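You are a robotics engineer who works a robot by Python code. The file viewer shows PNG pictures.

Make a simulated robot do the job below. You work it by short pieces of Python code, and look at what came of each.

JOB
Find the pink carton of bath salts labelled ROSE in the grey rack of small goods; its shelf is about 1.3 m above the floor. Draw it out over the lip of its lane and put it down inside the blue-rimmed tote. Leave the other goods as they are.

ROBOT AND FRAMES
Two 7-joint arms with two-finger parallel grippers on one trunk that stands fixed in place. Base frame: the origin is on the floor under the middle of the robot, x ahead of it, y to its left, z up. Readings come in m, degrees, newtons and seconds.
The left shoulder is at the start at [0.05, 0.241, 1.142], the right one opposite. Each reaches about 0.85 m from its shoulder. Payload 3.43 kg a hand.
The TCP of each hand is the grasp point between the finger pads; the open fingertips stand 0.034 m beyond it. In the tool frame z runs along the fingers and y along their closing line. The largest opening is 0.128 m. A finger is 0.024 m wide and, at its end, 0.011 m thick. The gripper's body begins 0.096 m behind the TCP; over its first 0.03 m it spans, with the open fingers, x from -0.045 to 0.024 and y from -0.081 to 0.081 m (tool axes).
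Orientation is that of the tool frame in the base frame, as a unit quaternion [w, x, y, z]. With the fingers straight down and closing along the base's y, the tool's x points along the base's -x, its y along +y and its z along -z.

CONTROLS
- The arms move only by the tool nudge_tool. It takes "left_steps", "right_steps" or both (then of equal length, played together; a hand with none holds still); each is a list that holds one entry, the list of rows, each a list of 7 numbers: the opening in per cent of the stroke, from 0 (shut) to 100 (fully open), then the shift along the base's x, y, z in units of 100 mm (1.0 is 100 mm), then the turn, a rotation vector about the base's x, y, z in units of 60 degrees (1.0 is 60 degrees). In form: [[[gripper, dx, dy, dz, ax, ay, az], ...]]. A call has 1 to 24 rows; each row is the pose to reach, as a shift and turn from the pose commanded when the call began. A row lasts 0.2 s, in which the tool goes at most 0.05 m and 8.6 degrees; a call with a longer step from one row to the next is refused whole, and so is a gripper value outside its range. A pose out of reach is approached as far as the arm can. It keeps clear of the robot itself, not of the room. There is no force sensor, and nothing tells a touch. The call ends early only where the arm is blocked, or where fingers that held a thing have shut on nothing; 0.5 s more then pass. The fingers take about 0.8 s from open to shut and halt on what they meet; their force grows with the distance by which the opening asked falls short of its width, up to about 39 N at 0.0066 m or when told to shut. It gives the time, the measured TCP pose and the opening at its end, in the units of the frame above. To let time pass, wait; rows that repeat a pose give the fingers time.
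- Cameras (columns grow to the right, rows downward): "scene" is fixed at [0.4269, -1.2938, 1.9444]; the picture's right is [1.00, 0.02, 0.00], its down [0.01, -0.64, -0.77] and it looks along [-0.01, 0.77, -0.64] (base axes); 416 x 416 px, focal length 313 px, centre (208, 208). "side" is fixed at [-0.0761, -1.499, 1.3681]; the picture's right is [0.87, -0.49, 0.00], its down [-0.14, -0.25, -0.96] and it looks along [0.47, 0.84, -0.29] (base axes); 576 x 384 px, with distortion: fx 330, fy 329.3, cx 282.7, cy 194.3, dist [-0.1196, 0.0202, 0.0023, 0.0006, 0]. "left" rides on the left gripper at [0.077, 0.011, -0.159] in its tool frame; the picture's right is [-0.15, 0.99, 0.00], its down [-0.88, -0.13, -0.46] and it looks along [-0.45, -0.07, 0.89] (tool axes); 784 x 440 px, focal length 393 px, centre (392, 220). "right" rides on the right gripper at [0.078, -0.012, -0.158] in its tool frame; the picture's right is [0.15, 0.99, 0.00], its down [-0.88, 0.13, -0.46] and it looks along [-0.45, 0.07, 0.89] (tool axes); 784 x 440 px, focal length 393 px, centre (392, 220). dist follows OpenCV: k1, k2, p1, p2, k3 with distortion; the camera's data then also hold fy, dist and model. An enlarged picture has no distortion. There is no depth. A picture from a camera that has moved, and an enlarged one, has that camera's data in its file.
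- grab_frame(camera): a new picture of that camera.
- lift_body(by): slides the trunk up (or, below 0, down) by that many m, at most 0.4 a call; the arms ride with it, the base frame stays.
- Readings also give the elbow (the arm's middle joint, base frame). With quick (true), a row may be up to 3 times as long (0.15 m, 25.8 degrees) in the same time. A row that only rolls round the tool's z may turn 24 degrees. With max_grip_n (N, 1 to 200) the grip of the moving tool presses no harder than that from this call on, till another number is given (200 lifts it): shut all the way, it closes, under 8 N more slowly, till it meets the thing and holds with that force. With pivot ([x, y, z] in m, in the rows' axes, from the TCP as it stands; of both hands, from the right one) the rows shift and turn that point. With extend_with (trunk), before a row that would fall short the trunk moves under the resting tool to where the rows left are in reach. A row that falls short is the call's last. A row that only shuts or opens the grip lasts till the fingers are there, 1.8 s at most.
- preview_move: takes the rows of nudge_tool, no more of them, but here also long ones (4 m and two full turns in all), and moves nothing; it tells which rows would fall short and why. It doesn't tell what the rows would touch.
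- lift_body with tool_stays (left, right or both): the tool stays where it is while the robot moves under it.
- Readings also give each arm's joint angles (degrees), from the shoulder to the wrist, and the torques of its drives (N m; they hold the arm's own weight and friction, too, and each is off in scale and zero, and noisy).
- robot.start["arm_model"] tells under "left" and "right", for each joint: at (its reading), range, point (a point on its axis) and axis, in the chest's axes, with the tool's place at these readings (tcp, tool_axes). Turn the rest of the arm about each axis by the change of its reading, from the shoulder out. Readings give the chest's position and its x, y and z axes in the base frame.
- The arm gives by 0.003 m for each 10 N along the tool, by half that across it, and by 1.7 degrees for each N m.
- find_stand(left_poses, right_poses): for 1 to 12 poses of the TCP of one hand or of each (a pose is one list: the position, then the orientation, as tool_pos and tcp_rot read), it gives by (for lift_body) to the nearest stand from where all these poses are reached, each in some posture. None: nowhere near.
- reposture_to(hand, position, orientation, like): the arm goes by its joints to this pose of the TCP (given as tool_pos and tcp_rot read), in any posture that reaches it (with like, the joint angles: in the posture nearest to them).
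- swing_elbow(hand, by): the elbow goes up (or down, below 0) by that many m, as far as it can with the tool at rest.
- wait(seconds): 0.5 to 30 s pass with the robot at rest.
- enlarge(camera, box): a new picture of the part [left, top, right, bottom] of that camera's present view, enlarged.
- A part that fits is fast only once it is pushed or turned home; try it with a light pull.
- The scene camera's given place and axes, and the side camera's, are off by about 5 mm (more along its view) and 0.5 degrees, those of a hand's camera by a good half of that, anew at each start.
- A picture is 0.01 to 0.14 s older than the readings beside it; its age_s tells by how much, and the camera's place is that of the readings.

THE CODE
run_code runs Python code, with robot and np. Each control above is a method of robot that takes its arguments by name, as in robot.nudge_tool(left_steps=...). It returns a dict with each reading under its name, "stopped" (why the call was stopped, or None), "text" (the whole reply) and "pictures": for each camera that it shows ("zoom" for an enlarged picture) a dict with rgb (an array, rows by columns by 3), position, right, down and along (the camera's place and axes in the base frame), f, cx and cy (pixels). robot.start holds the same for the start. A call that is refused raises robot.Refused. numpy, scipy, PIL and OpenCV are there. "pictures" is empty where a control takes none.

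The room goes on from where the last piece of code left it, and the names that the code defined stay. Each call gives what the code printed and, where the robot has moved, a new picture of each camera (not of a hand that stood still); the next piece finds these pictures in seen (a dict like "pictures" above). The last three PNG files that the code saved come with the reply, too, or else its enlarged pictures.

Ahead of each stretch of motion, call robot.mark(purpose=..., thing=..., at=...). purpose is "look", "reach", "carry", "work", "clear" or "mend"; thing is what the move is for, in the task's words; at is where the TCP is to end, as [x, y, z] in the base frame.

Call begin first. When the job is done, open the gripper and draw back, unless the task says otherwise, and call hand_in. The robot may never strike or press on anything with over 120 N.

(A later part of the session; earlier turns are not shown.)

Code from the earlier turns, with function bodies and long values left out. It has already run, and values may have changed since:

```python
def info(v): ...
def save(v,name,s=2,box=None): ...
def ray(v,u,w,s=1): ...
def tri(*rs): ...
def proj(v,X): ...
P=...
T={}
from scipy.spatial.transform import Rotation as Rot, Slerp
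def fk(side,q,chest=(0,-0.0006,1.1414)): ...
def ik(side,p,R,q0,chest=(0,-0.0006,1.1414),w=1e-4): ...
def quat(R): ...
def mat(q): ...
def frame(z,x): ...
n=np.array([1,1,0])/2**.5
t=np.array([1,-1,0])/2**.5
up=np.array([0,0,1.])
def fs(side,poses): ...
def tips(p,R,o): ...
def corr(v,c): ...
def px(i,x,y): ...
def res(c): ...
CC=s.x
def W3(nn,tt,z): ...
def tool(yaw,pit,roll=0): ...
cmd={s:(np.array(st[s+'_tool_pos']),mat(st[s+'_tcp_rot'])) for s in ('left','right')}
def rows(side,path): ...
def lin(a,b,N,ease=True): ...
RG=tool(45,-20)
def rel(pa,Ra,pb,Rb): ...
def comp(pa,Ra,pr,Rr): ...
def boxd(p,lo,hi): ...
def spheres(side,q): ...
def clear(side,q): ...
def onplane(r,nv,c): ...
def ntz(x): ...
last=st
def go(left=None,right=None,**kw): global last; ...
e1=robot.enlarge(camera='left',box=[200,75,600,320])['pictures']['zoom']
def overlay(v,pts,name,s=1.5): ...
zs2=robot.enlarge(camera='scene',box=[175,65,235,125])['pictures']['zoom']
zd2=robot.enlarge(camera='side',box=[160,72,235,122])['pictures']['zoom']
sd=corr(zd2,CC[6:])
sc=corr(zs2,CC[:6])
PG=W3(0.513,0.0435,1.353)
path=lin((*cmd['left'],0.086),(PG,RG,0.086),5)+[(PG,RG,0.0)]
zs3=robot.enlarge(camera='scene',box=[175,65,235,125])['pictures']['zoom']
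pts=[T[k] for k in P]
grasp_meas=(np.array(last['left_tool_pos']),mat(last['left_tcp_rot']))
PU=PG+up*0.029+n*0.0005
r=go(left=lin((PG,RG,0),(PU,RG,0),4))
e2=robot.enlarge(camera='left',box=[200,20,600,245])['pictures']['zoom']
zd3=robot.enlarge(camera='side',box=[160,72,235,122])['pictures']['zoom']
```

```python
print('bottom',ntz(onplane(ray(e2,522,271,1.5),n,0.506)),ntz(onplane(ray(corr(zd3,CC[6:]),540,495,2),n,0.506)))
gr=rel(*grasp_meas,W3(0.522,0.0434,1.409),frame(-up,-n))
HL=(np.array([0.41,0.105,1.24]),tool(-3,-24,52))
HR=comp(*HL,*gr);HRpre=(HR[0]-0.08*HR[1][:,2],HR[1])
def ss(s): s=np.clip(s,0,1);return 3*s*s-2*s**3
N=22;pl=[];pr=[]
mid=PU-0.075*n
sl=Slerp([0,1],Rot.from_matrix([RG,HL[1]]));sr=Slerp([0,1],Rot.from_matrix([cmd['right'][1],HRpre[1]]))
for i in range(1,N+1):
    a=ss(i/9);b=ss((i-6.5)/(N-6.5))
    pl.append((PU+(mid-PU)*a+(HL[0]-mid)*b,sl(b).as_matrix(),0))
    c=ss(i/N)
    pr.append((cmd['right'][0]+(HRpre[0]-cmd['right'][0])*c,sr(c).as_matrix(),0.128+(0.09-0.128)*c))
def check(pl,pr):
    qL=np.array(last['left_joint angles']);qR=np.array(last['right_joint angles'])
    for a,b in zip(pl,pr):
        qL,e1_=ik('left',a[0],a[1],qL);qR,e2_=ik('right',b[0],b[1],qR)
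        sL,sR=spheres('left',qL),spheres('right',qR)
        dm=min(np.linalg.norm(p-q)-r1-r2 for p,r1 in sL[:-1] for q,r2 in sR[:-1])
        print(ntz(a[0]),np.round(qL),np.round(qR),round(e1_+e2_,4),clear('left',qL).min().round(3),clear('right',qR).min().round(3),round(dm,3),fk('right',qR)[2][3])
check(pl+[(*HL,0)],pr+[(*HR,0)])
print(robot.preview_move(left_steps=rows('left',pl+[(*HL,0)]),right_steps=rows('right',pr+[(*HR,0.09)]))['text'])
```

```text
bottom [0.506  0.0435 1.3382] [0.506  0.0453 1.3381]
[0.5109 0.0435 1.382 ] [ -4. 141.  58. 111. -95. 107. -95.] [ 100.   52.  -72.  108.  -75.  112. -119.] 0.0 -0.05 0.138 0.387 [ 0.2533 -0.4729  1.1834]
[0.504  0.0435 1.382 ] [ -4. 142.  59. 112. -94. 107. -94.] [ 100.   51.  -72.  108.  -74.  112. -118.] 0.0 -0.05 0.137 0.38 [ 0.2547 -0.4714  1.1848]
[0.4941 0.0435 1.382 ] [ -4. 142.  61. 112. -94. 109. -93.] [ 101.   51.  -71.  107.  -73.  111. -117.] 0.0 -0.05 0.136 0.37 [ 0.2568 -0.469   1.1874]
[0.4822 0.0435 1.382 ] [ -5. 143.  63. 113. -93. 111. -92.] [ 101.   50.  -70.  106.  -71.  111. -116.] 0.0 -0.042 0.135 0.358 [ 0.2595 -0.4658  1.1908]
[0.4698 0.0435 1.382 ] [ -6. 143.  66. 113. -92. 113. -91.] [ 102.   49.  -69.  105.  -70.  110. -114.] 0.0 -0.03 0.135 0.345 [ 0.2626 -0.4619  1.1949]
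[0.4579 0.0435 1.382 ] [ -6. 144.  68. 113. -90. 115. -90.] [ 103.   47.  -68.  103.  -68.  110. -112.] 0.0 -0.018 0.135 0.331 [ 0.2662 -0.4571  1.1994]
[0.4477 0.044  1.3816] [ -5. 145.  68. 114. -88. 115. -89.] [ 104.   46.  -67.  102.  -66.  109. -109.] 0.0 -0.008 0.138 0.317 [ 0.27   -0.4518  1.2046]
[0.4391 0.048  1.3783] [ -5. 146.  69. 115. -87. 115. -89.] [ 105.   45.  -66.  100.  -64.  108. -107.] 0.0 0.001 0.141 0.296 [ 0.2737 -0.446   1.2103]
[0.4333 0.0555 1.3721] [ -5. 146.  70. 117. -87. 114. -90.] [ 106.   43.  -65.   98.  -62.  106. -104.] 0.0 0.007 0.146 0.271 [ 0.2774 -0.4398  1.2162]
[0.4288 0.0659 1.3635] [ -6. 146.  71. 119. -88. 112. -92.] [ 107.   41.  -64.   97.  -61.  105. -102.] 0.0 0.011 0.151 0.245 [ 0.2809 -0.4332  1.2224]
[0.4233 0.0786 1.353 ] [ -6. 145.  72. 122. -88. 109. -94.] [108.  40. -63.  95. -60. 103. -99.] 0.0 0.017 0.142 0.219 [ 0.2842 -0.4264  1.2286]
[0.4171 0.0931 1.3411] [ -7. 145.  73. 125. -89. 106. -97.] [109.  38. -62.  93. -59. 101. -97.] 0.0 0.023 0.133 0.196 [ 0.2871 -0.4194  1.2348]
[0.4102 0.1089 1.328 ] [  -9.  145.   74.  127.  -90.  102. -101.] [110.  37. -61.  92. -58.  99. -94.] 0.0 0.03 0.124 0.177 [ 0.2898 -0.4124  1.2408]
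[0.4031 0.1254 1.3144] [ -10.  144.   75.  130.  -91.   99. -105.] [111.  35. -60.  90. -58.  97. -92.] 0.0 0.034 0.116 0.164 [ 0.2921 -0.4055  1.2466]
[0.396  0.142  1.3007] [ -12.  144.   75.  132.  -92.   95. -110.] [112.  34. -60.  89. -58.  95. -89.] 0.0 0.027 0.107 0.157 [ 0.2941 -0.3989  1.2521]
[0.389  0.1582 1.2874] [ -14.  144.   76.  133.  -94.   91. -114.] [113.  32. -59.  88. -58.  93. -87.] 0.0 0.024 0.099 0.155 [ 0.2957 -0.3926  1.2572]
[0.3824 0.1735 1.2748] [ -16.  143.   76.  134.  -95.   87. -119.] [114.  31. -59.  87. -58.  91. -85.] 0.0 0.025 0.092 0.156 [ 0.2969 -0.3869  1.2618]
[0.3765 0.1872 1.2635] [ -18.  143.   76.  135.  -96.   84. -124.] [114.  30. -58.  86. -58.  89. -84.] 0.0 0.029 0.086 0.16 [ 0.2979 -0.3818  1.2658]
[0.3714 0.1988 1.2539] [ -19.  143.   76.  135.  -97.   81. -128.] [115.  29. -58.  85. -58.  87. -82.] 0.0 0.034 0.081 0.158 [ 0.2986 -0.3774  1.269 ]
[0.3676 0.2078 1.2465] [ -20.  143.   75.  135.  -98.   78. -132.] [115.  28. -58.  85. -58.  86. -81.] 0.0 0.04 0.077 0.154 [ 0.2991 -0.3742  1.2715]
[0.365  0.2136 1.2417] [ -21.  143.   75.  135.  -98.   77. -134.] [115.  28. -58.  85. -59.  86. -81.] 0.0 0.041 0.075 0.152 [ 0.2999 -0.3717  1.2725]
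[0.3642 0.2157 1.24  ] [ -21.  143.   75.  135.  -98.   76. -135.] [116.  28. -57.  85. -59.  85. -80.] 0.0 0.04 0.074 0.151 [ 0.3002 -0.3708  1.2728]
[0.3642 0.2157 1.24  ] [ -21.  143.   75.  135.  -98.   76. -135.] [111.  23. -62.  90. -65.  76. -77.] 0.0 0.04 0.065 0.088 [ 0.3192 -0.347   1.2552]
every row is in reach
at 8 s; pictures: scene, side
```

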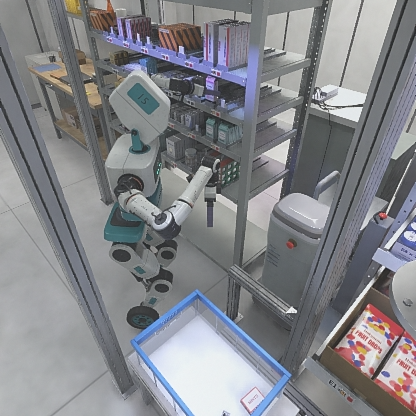

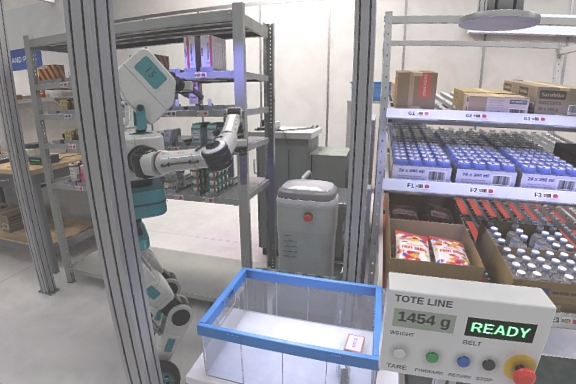

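```python
cart=[grasp_meas[1].T@(W3(a,b,c)-grasp_meas[0]) for a in (0.506,0.538) for b in (0.015,0.072) for c in (1.311,1.42)]
pl=[]
w0=mid-0.236*RG[:,2];w1=HL[0]-0.236*HL[1][:,2]
for i in range(1,N+1):
    a=ss(i/9);b=ss((i-6.5)/(N-6.5));R=sl(b).as_matrix()
    p_t=mid+(HL[0]-mid)*b;p_w=w0+(w1-w0)*b+0.236*R[:,2]
    p=PU+(mid-PU)*a+(0.2*p_t+0.8*p_w-mid);pl.append((p,R,0))
    print(i,ntz(p),'wrist',p-0.236*R[:,2],'max n',round(max([x@n for x in tips(p,R,0.058)]+[(p+R@c)@n for c in cart]),3))
print(robot.preview_move(left_steps=rows('left',pl+[(*HL,0)]),right_steps=rows('right',pr+[(*HR,0.09)]))['text'])
```

```text
1 [0.5109 0.0435 1.382 ] wrist [0.2352 0.1737 1.4627] max n 0.547
2 [0.504  0.0435 1.382 ] wrist [0.2304 0.1688 1.4627] max n 0.54
3 [0.4941 0.0435 1.382 ] wrist [0.2233 0.1618 1.4627] max n 0.53
4 [0.4822 0.0435 1.382 ] wrist [0.2149 0.1534 1.4627] max n 0.518
5 [0.4698 0.0435 1.382 ] wrist [0.2061 0.1446 1.4627] max n 0.506
6 [0.4579 0.0435 1.382 ] wrist [0.1978 0.1362 1.4627] max n 0.494
7 [0.448  0.0441 1.3818] wrist [0.1907 0.1291 1.4623] max n 0.484
8 [0.4412 0.0485 1.3799] wrist [0.1857 0.1239 1.459 ] max n 0.478
9 [0.4385 0.0568 1.3764] wrist [0.1836 0.1214 1.4528] max n 0.478
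10 [0.4379 0.0686 1.371 ] wrist [0.1833 0.1206 1.4444] max n 0.479
11 [0.4362 0.0831 1.3638] wrist [0.1831 0.1198 1.4342] max n 0.48
12 [0.433  0.0996 1.3546] wrist [0.1831 0.119  1.4228] max n 0.479
13 [0.4281 0.1174 1.3436] wrist [0.1834 0.1185 1.4107] max n 0.476
14 [0.4216 0.1356 1.3309] wrist [0.184  0.1181 1.3983] max n 0.471
15 [0.4135 0.1531 1.3167] wrist [0.1851 0.1178 1.3862] max n 0.464
16 [0.4044 0.1692 1.3018] wrist [0.1865 0.1176 1.3747] max n 0.456
17 [0.3947 0.1833 1.2866] wrist [0.1882 0.1174 1.3641] max n 0.448
18 [0.3854 0.195  1.2722] wrist [0.19   0.1171 1.3548] max n 0.439
19 [0.3769 0.204  1.2594] wrist [0.1918 0.1168 1.347 ] max n 0.431
20 [0.3702 0.2105 1.2492] wrist [0.1933 0.1166 1.3411] max n 0.425
21 [0.3658 0.2143 1.2424] wrist [0.1943 0.1164 1.3373] max n 0.421
22 [0.3642 0.2157 1.24  ] wrist [0.1947 0.1163 1.336 ] max n 0.419
every row is in reach
at 8 s; pictures: scene, side
```

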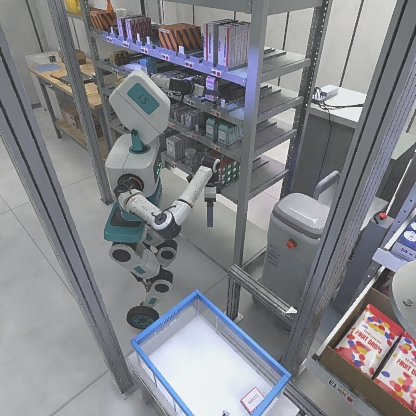

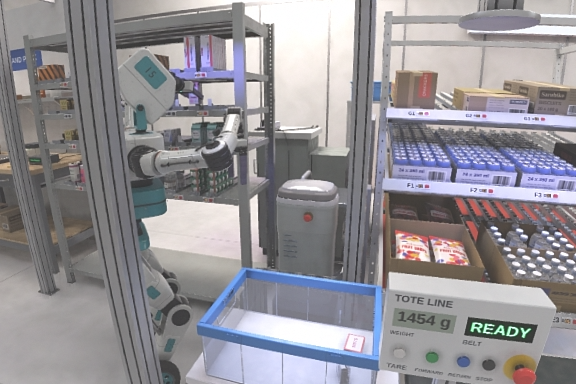

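```python
pl=[]
for i in range(1,N+1):
    a=ss(i/9);b=ss((i-6.5)/(N-6.5));R=sl(b).as_matrix()
    p_t=mid+(HL[0]-mid)*b;p_w=w0+(w1-w0)*b+0.236*R[:,2]
    pl.append((PU+(mid-PU)*a+(0.45*p_t+0.55*p_w-mid),R,0))
pv=robot.preview_move(left_steps=rows('left',pl),right_steps=rows('right',pr))['text'];print(pv)
assert pv.startswith('every row')
robot.mark(purpose='carry',thing='pink carton of bath salts labelled ROSE, out over the lip and over to the right hand',at=[float(v) for v in HL[0]])
r=go(left=pl,right=pr)
print(HL[0],HRpre[0],ntz(np.array(r['left_elbow'])))
```

```text
every row is in reach
stopped: None
clock: 12.6
left_tool_pos: [0.4111, 0.1042, 1.2399]
left_tcp_rot: [0.497, 0.388, 0.743, 0.224]
left_opening: 0.0576
left_joint angles: [-19.0, 144.0, 72.4, 134.8, -98.1, 73.9, -134.0]
left_joint torques: [7.01, 0.48, 3.54, -6.09, -1.46, 0.18, 0.01]
left_elbow: [0.1414, 0.4067, 1.3892]
right_tool_pos: [0.402, 0.0031, 1.3295]
right_tcp_rot: [-0.022, 0.184, 0.895, 0.405]
right_opening: 0.0899
right_joint angles: [120.9, 29.9, -66.1, 84.1, -52.6, 81.2, -83.9]
right_joint torques: [12.48, -1.0, 4.79, -1.96, 0.17, -1.02, 0.1]
right_elbow: [0.2821, -0.3809, 1.2933]
left joints allow a turn about the tool's z of: [40.0, -310.0]
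right joints allow a turn about the tool's z of: [300.0, -90.0]
trunk travel left (down, up): [-0.313, 0.088]
chest position: [0.0001, -0.0005, 1.1416]
chest axes: [[1.0, 0.0, -0.0001], [0.0, 1.0, -0.0001], [0.0001, 0.0001, 1.0]]
[0.41  0.105 1.24 ] [0.4021 0.0022 1.3284] [ 0.3876 -0.1876  1.3892]
at 13 s; pictures: scene, right, left, side
```

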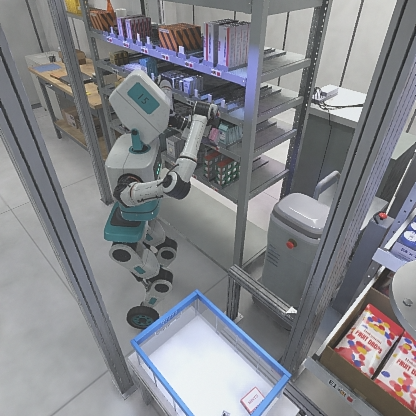

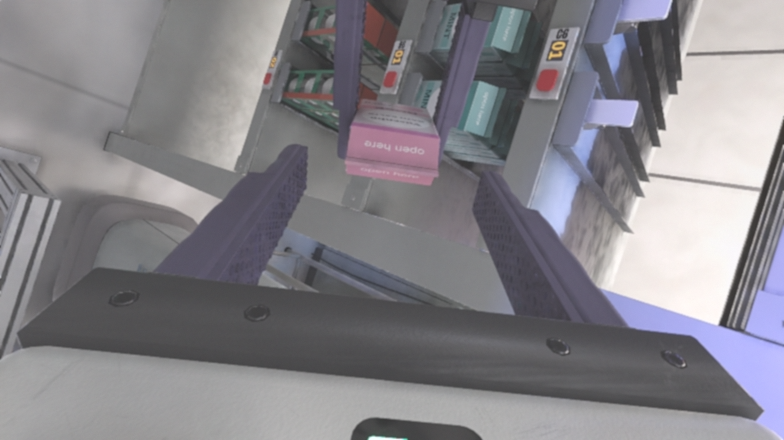

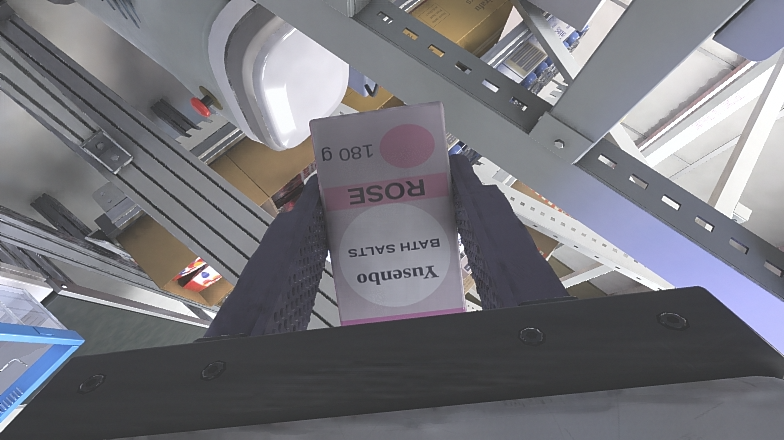

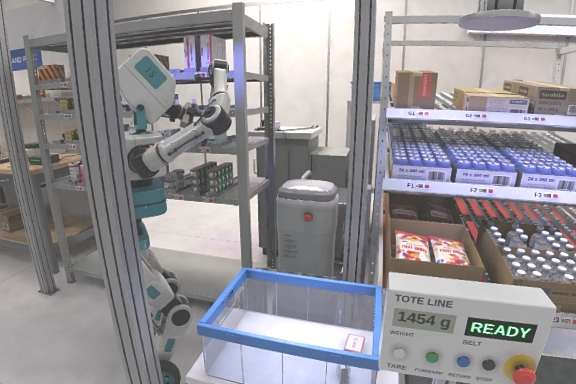

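```python
def meas(s): return np.array(last[s+'_tool_pos']),mat(last[s+'_tcp_rot'])
cpts=[W3(a,b,c) for a in (0.506,0.538) for b in (0.0147,0.0723) for c in (1.311,1.408)]+[W3(0.522,b,1.4326) for b in (0.0155,0.0715)]
cl=[grasp_meas[1].T@(x-grasp_meas[0]) for x in cpts]
pL,RL=meas('left')
e3=robot.enlarge(camera='right',box=[260,70,530,222])['pictures']['zoom']
overlay(e3,[pL+RL@c for c in cl]+tips(*meas('right'),last['right_opening']),'a.png')
HRm=comp(pL,RL,*gr)
pr_,Rr_=rel(*meas('right'),*HRm);print(pr_,np.degrees(Rot.from_matrix(Rr_).as_rotvec()))
zs3=robot.enlarge(camera='scene',box=[155,65,255,165])['pictures']['zoom'];save(zs3,'b.png')
```

```text
[-0.0019 -0.0008  0.0797] [-0.3769 -0.487   0.2693]
at 13 s; pictures: a.png, b.png
```

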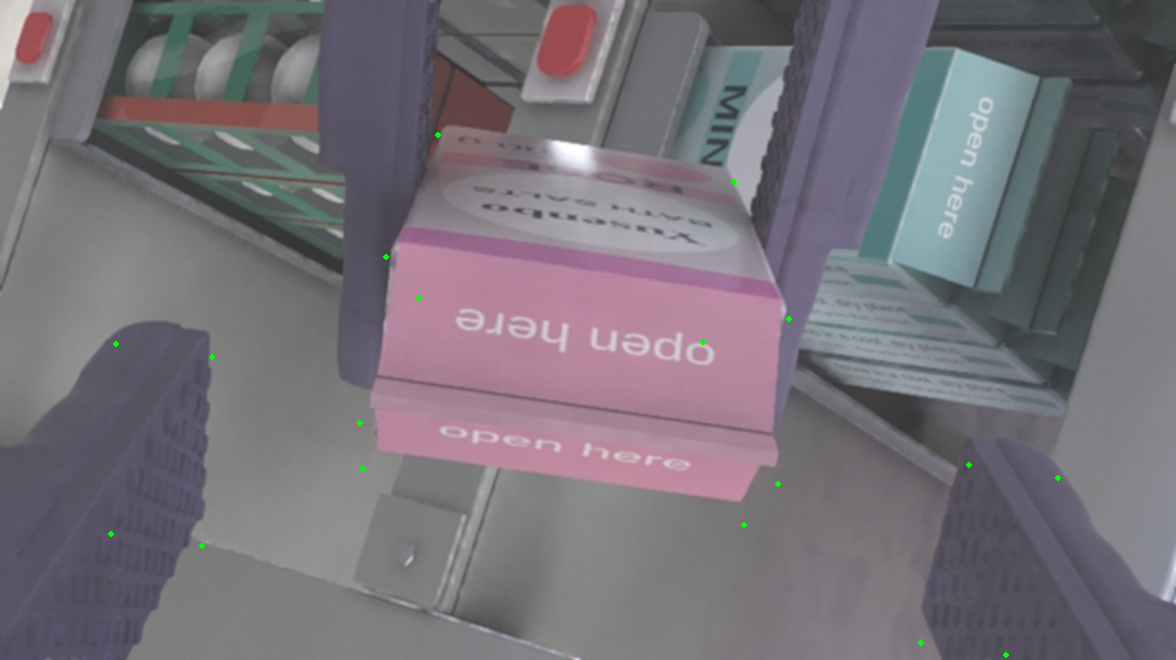

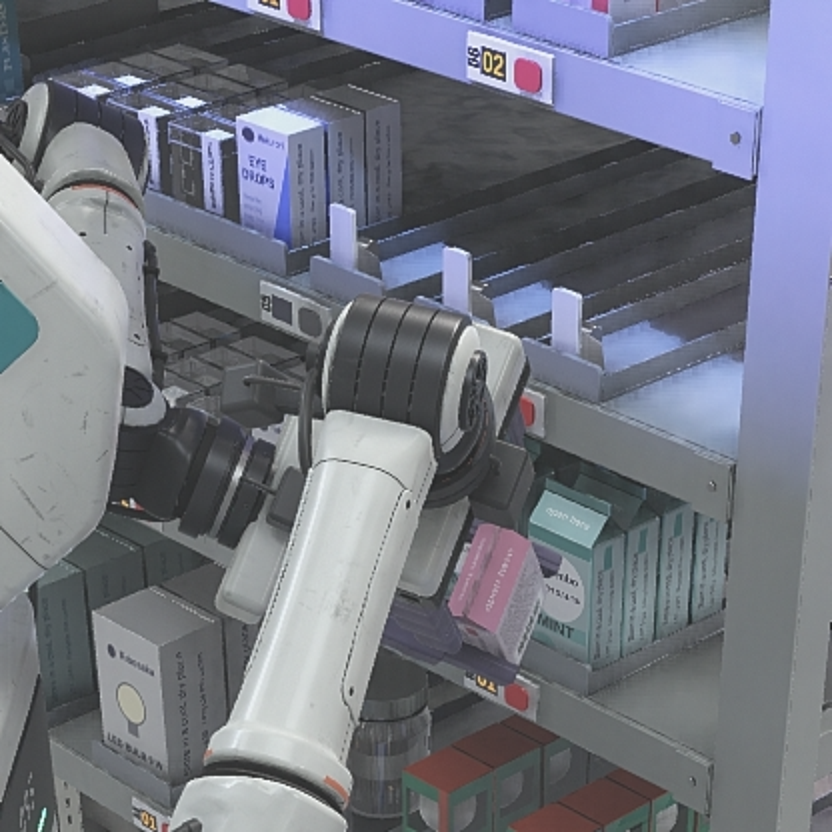

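```python
HRc=(HRm[0]+0.5*(cmd['right'][0]-meas('right')[0]),HRm[1])
path=lin((*cmd['right'],0.09),(*HRc,0.09),5)+[(*HRc,0)]
pv=robot.preview_move(right_steps=rows('right',path))['text'];print(pv)
assert pv.startswith('every row')
robot.mark(purpose='reach',thing='pink carton of bath salts labelled ROSE, held by the left hand',at=[float(v) for v in HRc[0]])
r=go(right=path,max_grip_n=25)
e3=robot.enlarge(camera='right',box=[220,80,580,282])['pictures']['zoom'];save(e3,'a.png',1.5)
```

```text
every row is in reach
stopped: None
clock: 15.9
left_tool_pos: [0.4114, 0.104, 1.2395]
left_tcp_rot: [0.496, 0.388, 0.743, 0.226]
left_opening: 0.0576
left_joint angles: [-18.9, 144.0, 72.4, 134.7, -98.0, 73.9, -134.3]
left_joint torques: [7.39, 0.15, 3.32, -6.93, -1.76, 0.8, 0.11]
left_elbow: [0.1405, 0.4085, 1.3873]
right_tool_pos: [0.4126, 0.0595, 1.2745]
right_tcp_rot: [-0.019, 0.186, 0.893, 0.409]
right_opening: 0.0574
right_joint angles: [117.5, 25.8, -71.0, 89.6, -57.6, 70.7, -80.5]
right_joint torques: [11.77, 0.23, 4.51, -2.03, 0.03, -0.15, -0.01]
right_elbow: [0.3055, -0.3582, 1.2784]
right joints allow a turn about the tool's z of: [310.0, -100.0]
trunk travel left (down, up): [-0.313, 0.088]
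chest position: [0.0003, 0.0013, 1.1408]
chest axes: [[1.0, 0.0, -0.0002], [0.0, 1.0, 0.0], [0.0002, 0.0, 1.0]]
at 16 s; pictures: scene, right, side, a.png
```

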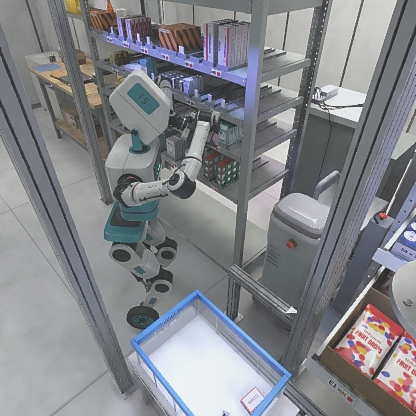

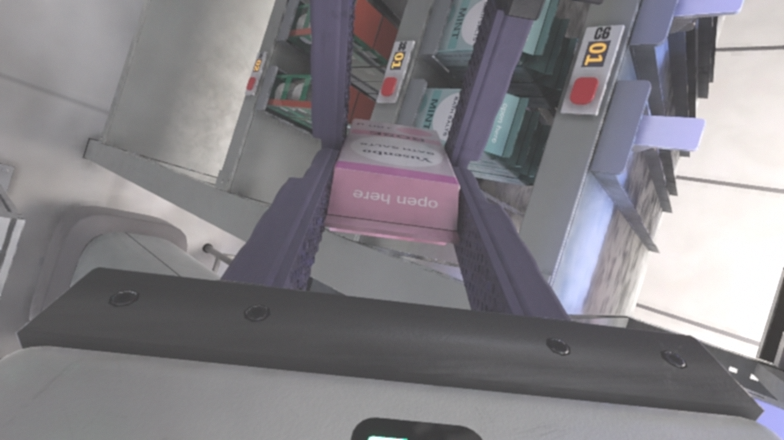

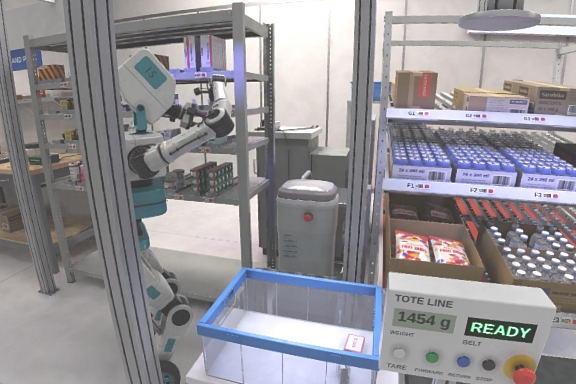

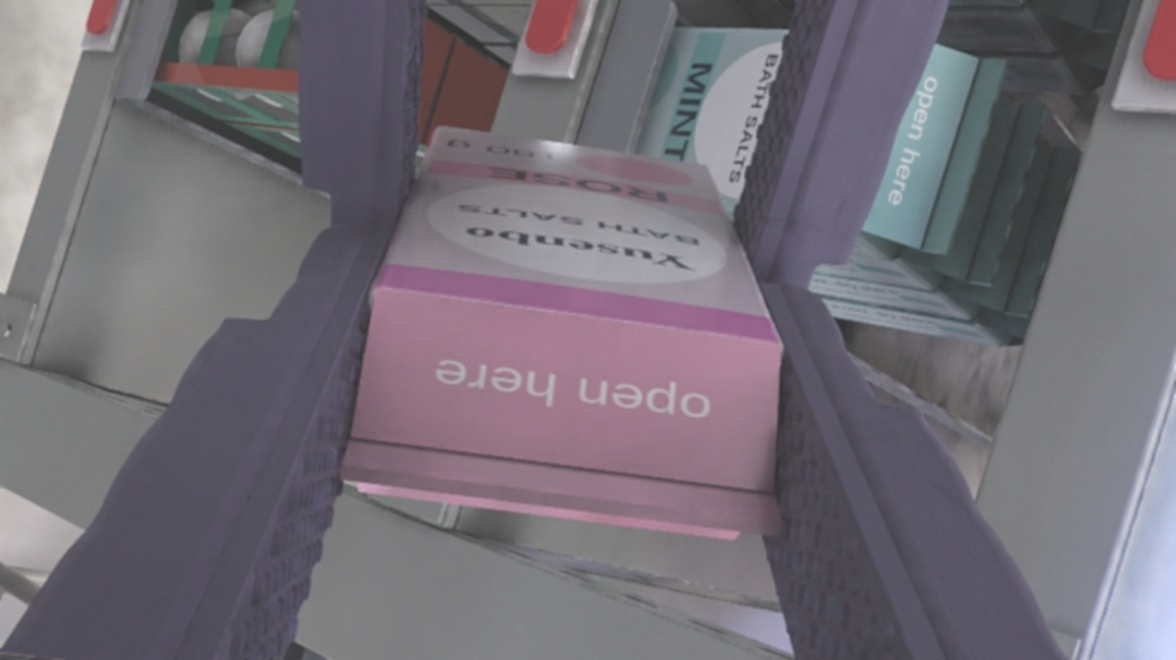

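```python
hand_rel=[meas('right')[1].T@(meas('left')[0]+meas('left')[1]@c-meas('right')[0]) for c in cl]
print(np.array(hand_rel))
R_hold=seen['right'];e_hold=e3
p1=robot.enlarge(camera='scene',box=[0,150,266,416])['pictures']['zoom']
p2=robot.enlarge(camera='side',box=[30,120,426,384])['pictures']['zoom']
p3=robot.enlarge(camera='scene',box=[200,200,400,400])['pictures']['zoom']
save(p1,'a.png');save(p2,'b.png');save(p3,'c.png')
```

```text
[[ 0.0161  0.0291  0.0985]
 [ 0.0161  0.0292  0.0015]
 [ 0.0162 -0.0285  0.0984]
 [ 0.0162 -0.0284  0.0014]
 [-0.0159  0.0291  0.0985]
 [-0.0159  0.0291  0.0015]
 [-0.0158 -0.0285  0.0984]
 [-0.0158 -0.0285  0.0014]
 [ 0.0001  0.0284 -0.0231]
 [ 0.0002 -0.0276 -0.0232]]
at 16 s; pictures: a.png, b.png, c.png
```

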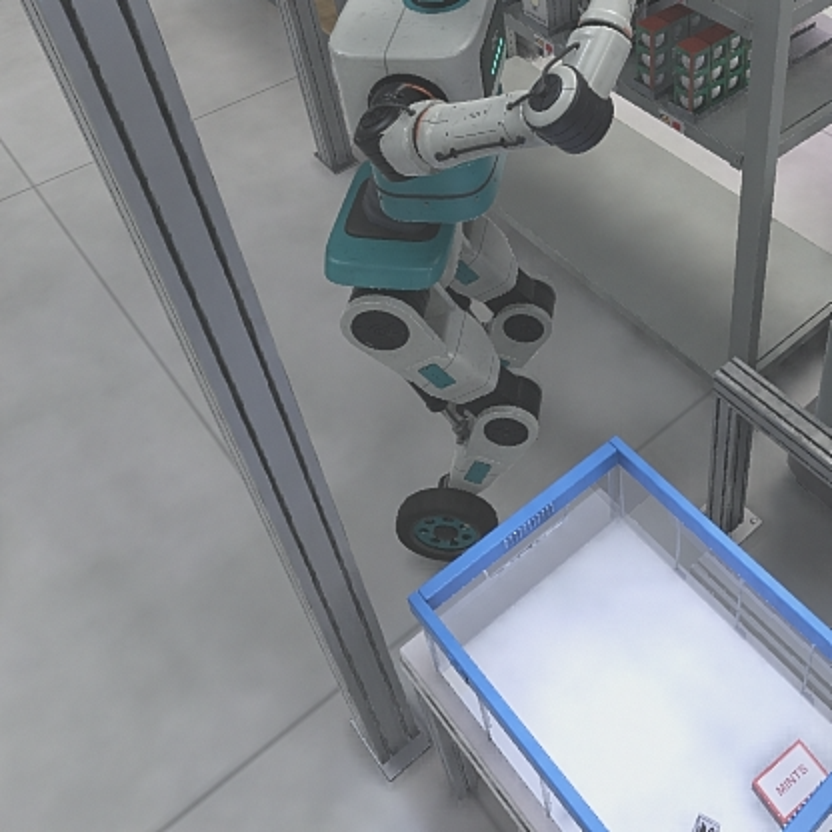

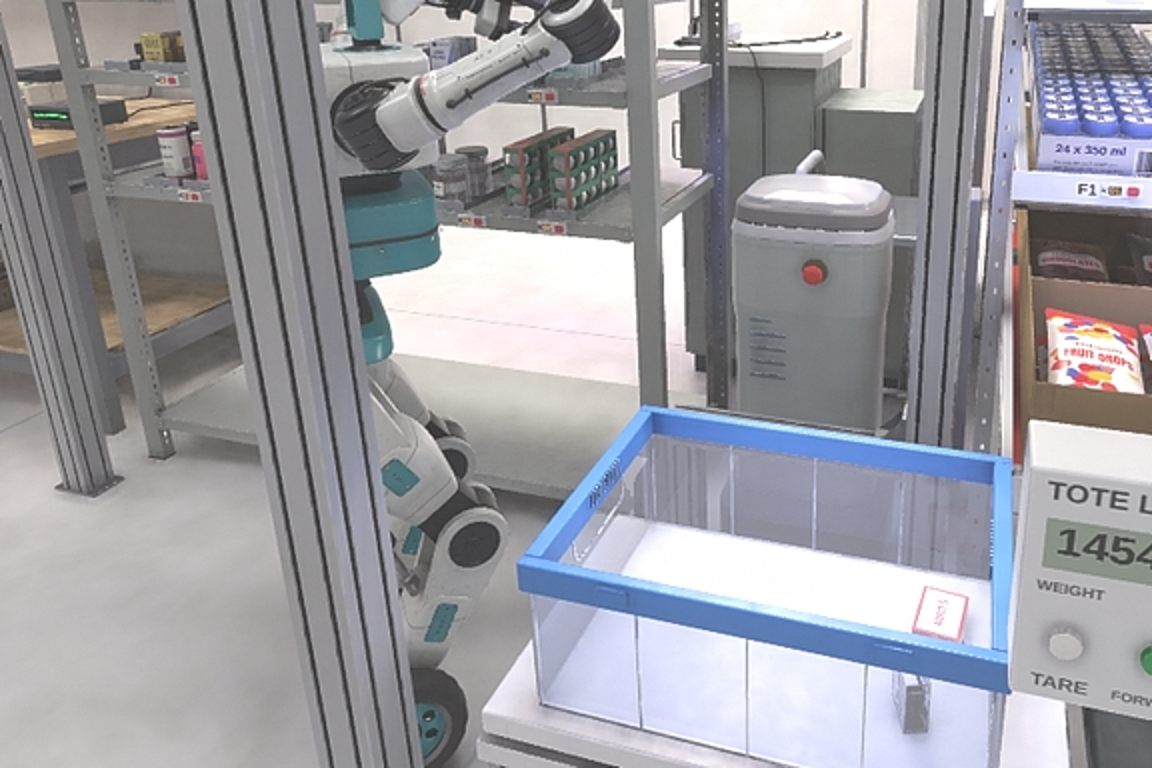

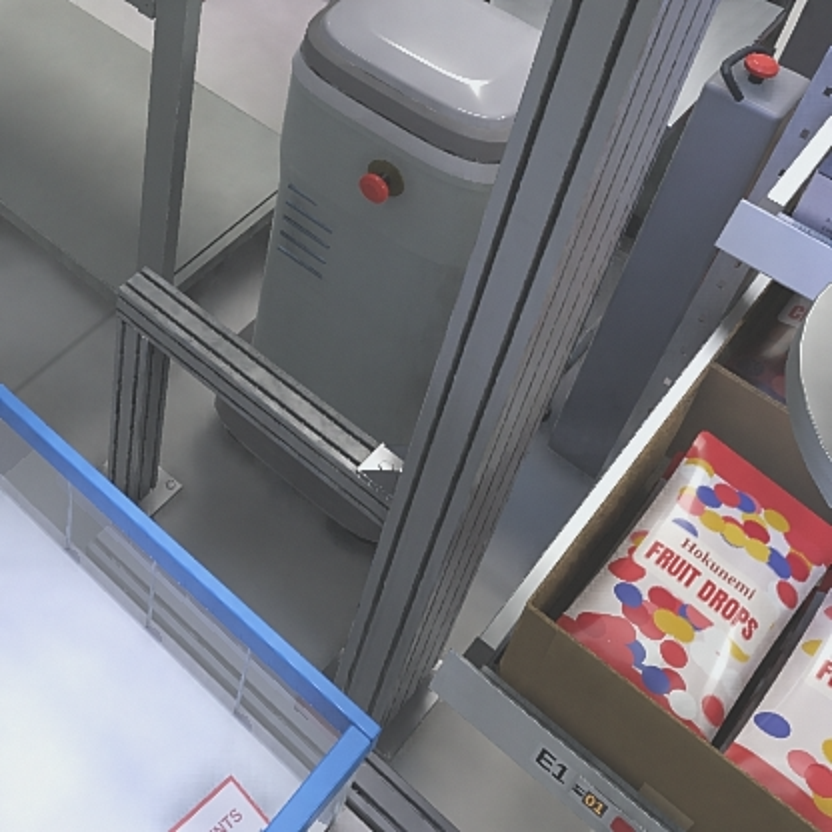

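```python
for uv in ((385,765),(420,738),(354,720)): print('pillar1',onplane(ray(corr(p1,CC[:6]),*uv,2),up,0.005))
for uv in ((322,40),(420,760),(178,20)): print('side pillar at y=-.58',onplane(ray(corr(p2,CC[6:]),*uv,2),np.array([0,1,0]),-0.58))
for uv in ((380,735),(432,688)): print('pillar2',onplane(ray(corr(p3,CC[:6]),*uv,2),up,0.005))
print('rail',tri(ray(corr(p3,CC[:6]),146,267,2),ray(corr(p2,CC[6:]),677,405,2)))
RP=tool(-45,-90); PT=W3(-0.229,0.665,0.625); print(PT)
PA=PT+up*0.035
from scipy.interpolate import CubicSpline, BSpline
p0,R0=cmd['right']
ctrl=np.array([p0,p0-0.06*R0[:,2],p0-0.13*R0[:,2],[0.40,-0.22,1.30],[0.35,-0.52,1.08],[PT[0],PT[1],0.92],[PT[0],PT[1],0.78],PA])
k=3;kn=np.r_[[0]*k,np.linspace(0,1,len(ctrl)-k+1),[1]*k];B=BSpline(kn,ctrl,k)
u=np.linspace(0,1,1000);C=B(u);sL=np.r_[0,np.cumsum(np.linalg.norm(np.diff(C,axis=0),axis=1))];print('len',sL[-1])
so=Slerp([0,1],Rot.from_matrix([R0,RP]))
def at_s(s):
    p=np.array([np.interp(s,sL,C[:,i]) for i in range(3)]);return p,so(ss((s-0.06)/0.65)).as_matrix(),0
qR=np.array(last['right_joint angles'])
test=[at_s(s) for s in np.linspace(0.03,sL[-1],23)]+[(PT,RP,0)]
for p,R,o in test:
    qR,e=ik('right',p,R,qR);pts=fk('right',qR)[2];print(p,np.round(qR),round(e,4),pts[3],pts[5])
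print(robot.preview_move(right_steps=rows('right',test))['text'])
```

```text
pillar1 [-0.0795 -0.6192  0.005 ]
pillar1 [-0.0256 -0.5723  0.005 ]
pillar1 [-0.1558 -0.5444  0.005 ]
side pillar at y=-.58 [-0.0251 -0.58    1.2895]
side pillar at y=-.58 [-0.0284 -0.58    0.4183]
side pillar at y=-.58 [-0.1366 -0.58    1.3119]
pillar2 [ 0.8902 -0.4973  0.005 ]
pillar2 [ 0.9773 -0.43    0.005 ]
rail (array([ 0.5503, -0.0738,  0.504 ]), [0.0012939482480616835, 0.001293948248061758])
[ 0.3083 -0.6322  0.625 ]
len 1.1238667070732324
[0.4088 0.0379 1.2945] [119.  28. -69.  88. -56.  74. -82.] 0.0 [ 0.2942 -0.3698  1.2844] [ 0.3804 -0.1356  1.452 ]
[ 0.4032 -0.0014  1.3243] [121.  31. -67.  85. -52.  80. -84.] 0.0 [ 0.2812 -0.3862  1.2904] [ 0.3748 -0.1745  1.4822]
[ 0.3996 -0.0483  1.3392] [123.  35. -66.  83. -50.  87. -86.] 0.0 [ 0.2675 -0.4057  1.2909] [ 0.3708 -0.2173  1.5013]
[ 0.3984 -0.0976  1.3347] [123.  40. -66.  83. -49.  93. -88.] 0.0 [ 0.2539 -0.4275  1.2842] [ 0.369  -0.2586  1.5047]
[ 0.3972 -0.145   1.32  ] [123.  45. -66.  83. -49.  99. -89.] 0.0 [ 0.2404 -0.4476  1.2752] [ 0.3675 -0.2942  1.5004]
[ 0.395  -0.1904  1.2999] [123.  49. -67.  84. -49. 104. -91.] 0.0 [ 0.2268 -0.4651  1.2654] [ 0.3657 -0.3245  1.4919]
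[ 0.3916 -0.2342  1.2765] [128.  55. -77.  86. -48. 107. -95.] 0.0 [ 0.201  -0.4834  1.2652] [ 0.3638 -0.3503  1.4801]
[ 0.3871 -0.2765  1.2509] [133.  59. -86.  88. -49. 109. -99.] 0.0 [ 0.1769 -0.4977  1.2635] [ 0.3618 -0.3728  1.4649]
[ 0.3817 -0.3179  1.2238] [ 133.   63.  -88.   90.  -54.  113. -101.] 0.0 [ 0.1644 -0.5094  1.2499] [ 0.3602 -0.3934  1.4463]
[ 0.3757 -0.3583  1.1954] [ 138.   67.  -97.   92.  -57.  115. -105.] 0.0 [ 0.1448 -0.52    1.242 ] [ 0.3588 -0.4134  1.4243]
[ 0.3692 -0.3978  1.1659] [ 145.   71. -109.   94.  -62.  115. -109.] 0.0 [ 0.1236 -0.5287  1.235 ] [ 0.3573 -0.4341  1.3988]
[ 0.3621 -0.4363  1.1354] [ 151.   75. -119.   96.  -67.  115. -113.] 0.0 [ 0.1063 -0.5366  1.2217] [ 0.3551 -0.4567  1.3704]
[ 0.3546 -0.4737  1.1035] [ 155.   80. -126.   97.  -74.  115. -118.] 0.0 [ 0.0913 -0.5437  1.2019] [ 0.3516 -0.4822  1.3393]
[ 0.3465 -0.5096  1.07  ] [ 159.   85. -132.   97.  -81.  115. -123.] 0.0 [ 0.0778 -0.5493  1.1756] [ 0.346 -0.511  1.306]
[ 0.338  -0.5431  1.0344] [ 157.   91. -132.   96.  -88.  115. -129.] 0.0 [ 0.0655 -0.552   1.1435] [ 0.3379 -0.5431  1.2704]
[ 0.3292 -0.573   0.9956] [ 156.   97. -133.   95.  -95.  113. -135.] 0.0 [ 0.0529 -0.5513  1.1149] [ 0.3292 -0.5729  1.2316]
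[ 0.3211 -0.5974  0.9531] [ 154.  102. -134.   93. -100.  110. -141.] 0.0 [ 0.0408 -0.5483  1.092 ] [ 0.321  -0.5974  1.1891]
[ 0.3147 -0.6148  0.907 ] [ 151.  105. -136.   91. -103.  104. -145.] 0.0 [ 0.0303 -0.5447  1.0752] [ 0.3147 -0.6147  1.143 ]
[ 0.311  -0.625   0.8586] [ 150.  107. -142.   88. -105.   97. -148.] 0.0 [ 0.0238 -0.5414  1.0638] [ 0.3109 -0.6249  1.0946]
[ 0.3092 -0.6297  0.8091] [ 144.  105. -147.   85. -102.   85. -148.] 0.0 [ 0.0225 -0.5441  1.0755] [ 0.3092 -0.6297  1.0451]
[ 0.3085 -0.6316  0.7594] [ 123.   95. -147.   81.  -89.   66. -148.] 0.0 [ 0.0464 -0.5516  1.1192] [ 0.3085 -0.6315  0.9954]
[ 0.3083 -0.6321  0.7097] [ 105.   85. -147.   75.  -76.   50. -151.] 0.0 [ 0.0892 -0.5499  1.1345] [ 0.3083 -0.632   0.9457]
[ 0.3083 -0.6322  0.66  ] [  89.   76. -147.   68.  -60.   39. -158.] 0.0 [ 0.1352 -0.54    1.1239] [ 0.3083 -0.6321  0.896 ]
[ 0.3083 -0.6322  0.625 ] [  79.   70. -145.   61.  -47.   34. -165.] 0.0 [ 0.1619 -0.529   1.1025] [ 0.3083 -0.6321  0.861 ]
every row is in reach
at 16 s; pictures: scene, side
```

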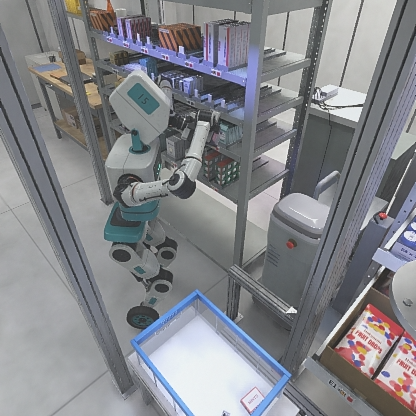

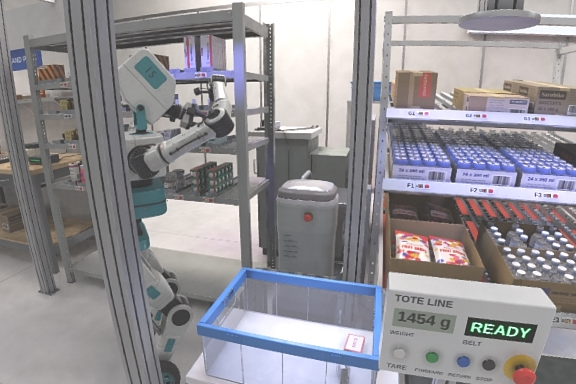

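```python
RP=tool(-70,-90); PT=W3(-0.17,0.71,0.625); print(PT)
PA=np.array([PT[0],PT[1],0.84])
ctrl=np.array([p0,p0-0.05*R0[:,2],p0-0.115*R0[:,2],[0.47,-0.20,1.26],[0.49,-0.42,1.06],[PT[0]+0.02,PT[1]+0.025,0.93],PA])
k=3;kn=np.r_[[0]*k,np.linspace(0,1,len(ctrl)-k+1),[1]*k];B=BSpline(kn,ctrl,k)
C=B(u);sL=np.r_[0,np.cumsum(np.linalg.norm(np.diff(C,axis=0),axis=1))];print('len',sL[-1])
so=Slerp([0,1],Rot.from_matrix([R0,RP]))
def at_s(s):
    p=np.array([np.interp(s,sL,C[:,i]) for i in range(3)]);return p,so(ss((s-0.06)/(sL[-1]-0.08))).as_matrix(),0
v=np.array([.2,.42,.62,.82]+[1]*17+[.85,.6,.28]);sv=np.cumsum(v)/v.sum()*sL[-1];print('max step',np.diff(sv).max())
carry=[at_s(s) for s in sv]
SH=np.array([0.05,-0.242,1.1414])
def worst(w):
    d=np.linalg.norm(w-SH);a=(w-SH)/d;h=(d*d+0.311**2-0.30**2)/(2*d);r=np.sqrt(max(0,0.311**2-h*h))
    e1=np.cross(a,up);e1/=np.linalg.norm(e1);e2=np.cross(a,e1);ph=np.linspace(0,6.28,90)[:,None]
    E=SH+a*h+r*(np.cos(ph)*e1+np.sin(ph)*e2)
    return min(np.linalg.norm(E[:,:2]-c,axis=1).min() for c in ([-0.025,-0.575],[-0.055,-0.545],[-0.085,-0.515]))
qR=np.array(last['right_joint angles'])
for p,R,o in carry+lin((PA,RP,0),(PT,RP,0),5):
    qR,e=ik('right',p,R,qR);pts=fk('right',qR)[2];print(p,np.round(qR),round(e,4),pts[3],round(worst(pts[5]),3))
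print(robot.preview_move(right_steps=rows('right',carry))['text'])
print(robot.preview_move(right_steps=rows('right',carry[1:]+[(PT-up*0.01,RP,0)]))['text'])
```

```text
[ 0.3818 -0.6223  0.625 ]
len 0.9097639339421336
max step 0.043759688982305756
[0.4113 0.0536 1.2804] [118.  26. -71.  89. -57.  72. -81.] 0.0 [ 0.2998 -0.3625  1.2811] 0.311
[0.4092 0.0399 1.2925] [119.  28. -69.  88. -56.  74. -81.] 0.0 [ 0.2952 -0.3688  1.2836] 0.301
[0.4068 0.0187 1.3091] [120.  29. -68.  87. -54.  77. -83.] 0.0 [ 0.2883 -0.3781  1.2867] 0.288
[ 0.4074 -0.0138  1.3239] [121.  32. -67.  85. -52.  81. -85.] 0.0 [ 0.2793 -0.3927  1.2869] 0.272
[ 0.4162 -0.0562  1.3228] [121.  37. -68.  84. -50.  85. -89.] 0.0 [ 0.2668 -0.4145  1.2817] 0.255
[ 0.4286 -0.0959  1.3093] [121.  42. -70.  84. -49.  88. -92.] 0.0 [ 0.2565 -0.4337  1.2719] 0.243
[ 0.4407 -0.1334  1.2904] [120.  46. -72.  83. -49.  91. -95.] 0.0 [ 0.2468 -0.4499  1.2616] 0.233
[ 0.4516 -0.1695  1.2683] [119.  49. -74.  83. -50.  93. -97.] 0.0 [ 0.2374 -0.4637  1.2516] 0.226
[ 0.4608 -0.2047  1.2439] [118.  52. -76.  83. -52.  95. -99.] 0.0 [ 0.228  -0.4756  1.242 ] 0.219
[ 0.4679 -0.239   1.2177] [ 117.   55.  -78.   83.  -55.   97. -100.] 0.0 [ 0.2189 -0.4861  1.2325] 0.213
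[ 0.4729 -0.2729  1.1904] [ 116.   58.  -79.   83.  -58.   99. -101.] 0.0 [ 0.2098 -0.4954  1.223 ] 0.207
[ 0.4755 -0.3064  1.1625] [ 115.   61.  -81.   84.  -61.  100. -102.] 0.0 [ 0.2006 -0.5037  1.2136] 0.201
[ 0.4759 -0.3398  1.1342] [ 113.   64.  -83.   84.  -65.  101. -103.] 0.0 [ 0.1912 -0.5112  1.2043] 0.196
[ 0.4737 -0.3732  1.106 ] [ 112.   67.  -85.   84.  -69.  101. -104.] 0.0 [ 0.1811 -0.5181  1.1957] 0.19
[ 0.469  -0.4066  1.0781] [ 110.   69.  -87.   84.  -72.  102. -104.] 0.0 [ 0.1704 -0.5245  1.1873] 0.183
[ 0.4616 -0.44    1.0509] [ 109.   72.  -89.   84.  -76.  101. -105.] 0.0 [ 0.159  -0.5302  1.1791] 0.176
[ 0.4519 -0.4731  1.024 ] [ 107.   75.  -90.   84.  -80.  101. -107.] 0.0 [ 0.1472 -0.5354  1.1705] 0.167
[ 0.4404 -0.5055  0.9969] [ 104.   77.  -91.   83.  -83.   99. -108.] 0.0 [ 0.1351 -0.5398  1.1622] 0.158
[ 0.4278 -0.5365  0.9687] [ 101.   80.  -91.   82.  -86.   97. -110.] 0.0 [ 0.1231 -0.5434  1.1547] 0.149
[ 0.4146 -0.5654  0.9386] [  97.   82.  -92.   81.  -88.   94. -113.] 0.0 [ 0.112  -0.5461  1.1481] 0.14
[ 0.4015 -0.591   0.9057] [  94.   84.  -94.   79.  -89.   89. -115.] 0.0 [ 0.1028 -0.5479  1.1434] 0.131
[ 0.3911 -0.609   0.8749] [  89.   85.  -95.   77.  -89.   84. -118.] 0.0 [ 0.0977 -0.5487  1.1391] 0.125
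[ 0.3845 -0.6187  0.8514] [  87.   85.  -97.   76.  -88.   80. -120.] 0.0 [ 0.0962 -0.5489  1.1365] 0.122
[ 0.3818 -0.6223  0.84  ] [  85.   85.  -97.   75.  -87.   78. -121.] 0.0 [ 0.0963 -0.5489  1.1352] 0.12
[ 0.3818 -0.6223  0.8073] [  82.   83. -100.   73.  -86.   73. -121.] 0.0 [ 0.1039 -0.5475  1.1304] 0.124
[ 0.3818 -0.6223  0.7592] [  76.   80. -102.   69.  -82.   65. -123.] 0.0 [ 0.1197 -0.5437  1.1198] 0.131
[ 0.3818 -0.6223  0.7058] [  69.   75. -104.   62.  -78.   57. -125.] 0.0 [ 0.1418 -0.5358  1.101 ] 0.145
[ 0.3818 -0.6223  0.6577] [  62.   69. -104.   54.  -72.   52. -130.] 0.0 [ 0.1632 -0.5233  1.0748] 0.164
[ 0.3818 -0.6223  0.625 ] [  56.   63. -103.   46.  -68.   49. -134.] 0.0 [ 0.1773 -0.5103  1.0509] 0.183
every row is in reach
every row is in reach
at 16 s; pictures: scene, side
```

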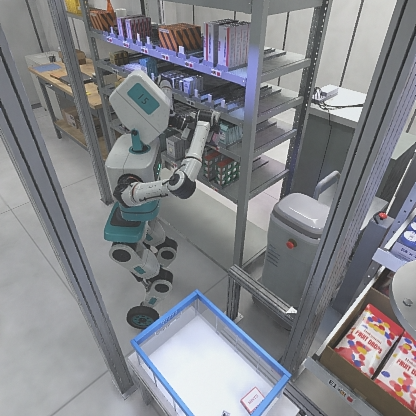

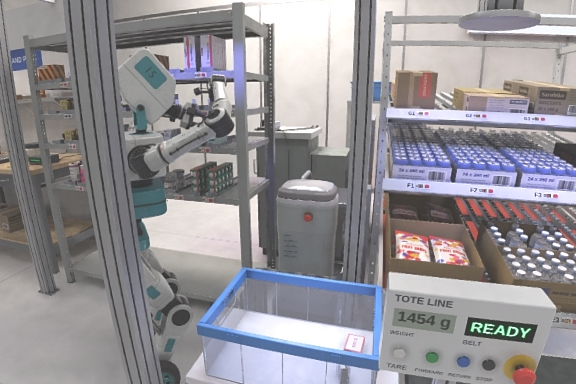

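```python
robot.mark(purpose='clear',thing='pink carton of bath salts labelled ROSE, now in the right hand',at=[float(v) for v in HL[0]])
r=robot.nudge_tool(left_steps=[[[88,0,0,0,0,0,0]]]);last=r
print(r['stopped'],r['left_opening'],r['right_opening'])
assert r['left_opening']>0.10 and r['right_opening']>0.055
robot.mark(purpose='carry',thing='pink carton of bath salts labelled ROSE, into the blue-rimmed tote',at=[float(v) for v in PT])
r=go(right=carry)
```

```text
None 0.113 0.0574
stopped: None
clock: 22.4
left_tool_pos: [0.4115, 0.106, 1.2392]
left_tcp_rot: [0.498, 0.387, 0.743, 0.224]
left_opening: 0.113
left_joint angles: [-18.9, 143.7, 72.3, 134.8, -98.1, 73.7, -134.2]
left_joint torques: [5.95, 1.52, 3.14, -5.54, -1.07, 0.12, 0.03]
left_elbow: [0.1368, 0.4073, 1.3853]
right_tool_pos: [0.382, -0.6224, 0.8393]
right_tcp_rot: [0.0, 0.571, 0.821, 0.0]
right_opening: 0.0574
right_joint angles: [82.8, 85.0, -94.3, 74.5, -87.4, 78.9, -121.2]
right_joint torques: [9.46, 1.01, 6.23, 0.35, -0.01, 0.02, 0.06]
right_elbow: [0.0951, -0.5475, 1.1328]
right joints allow a turn about the tool's z of: [290.0, -50.0]
trunk travel left (down, up): [-0.313, 0.088]
chest position: [0.0003, 0.0012, 1.1411]
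chest axes: [[1.0, 0.0, -0.0001], [0.0, 1.0, 0.0002], [0.0001, -0.0002, 1.0]]
at 22 s; pictures: scene, right, left, side
```

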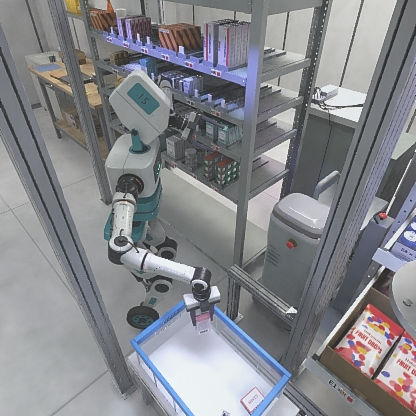

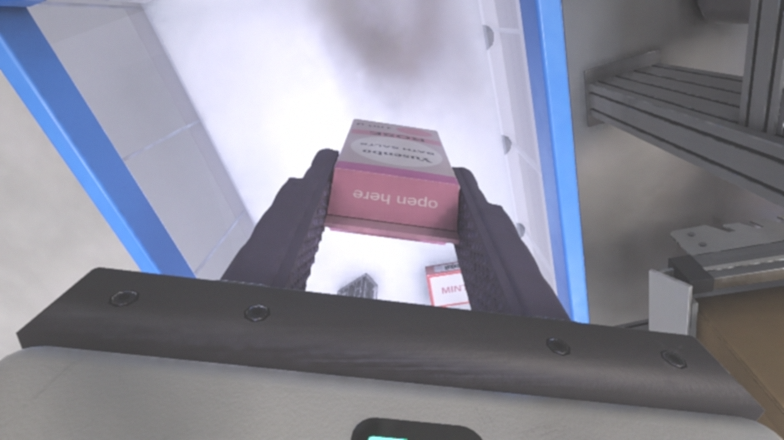

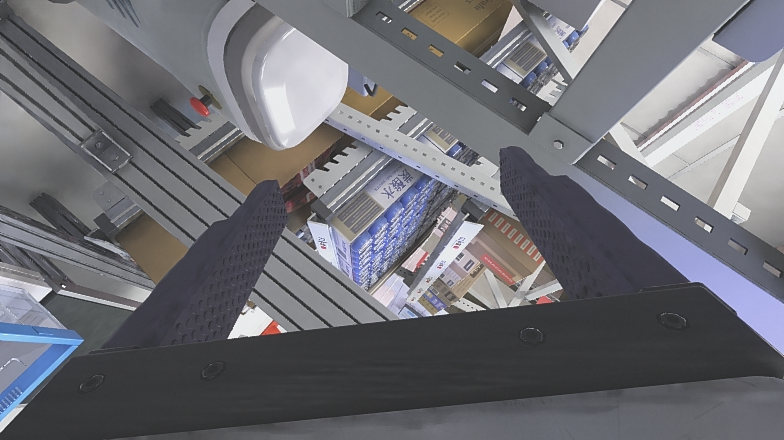

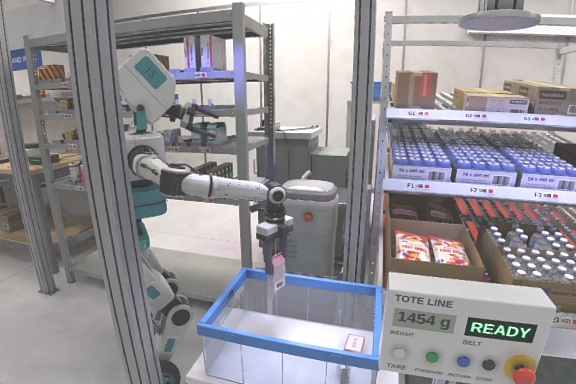

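```python
pR,RR=meas('right')
cp=[pR+RR@c for c in hand_rel]
f1=corr(robot.enlarge(camera='scene',box=[170,296,290,416])['pictures']['zoom'],CC[:6])
f2=corr(robot.enlarge(camera='side',box=[225,250,390,360])['pictures']['zoom'],CC[6:])
f3=robot.enlarge(camera='right',box=[100,0,660,314])['pictures']['zoom']
overlay(f1,cp,'a.png',2.5);overlay(f2,cp,'b.png',2);overlay(f3,cp,'c.png',1.5)
```

```text
at 22 s; pictures: a.png, b.png, c.png
```

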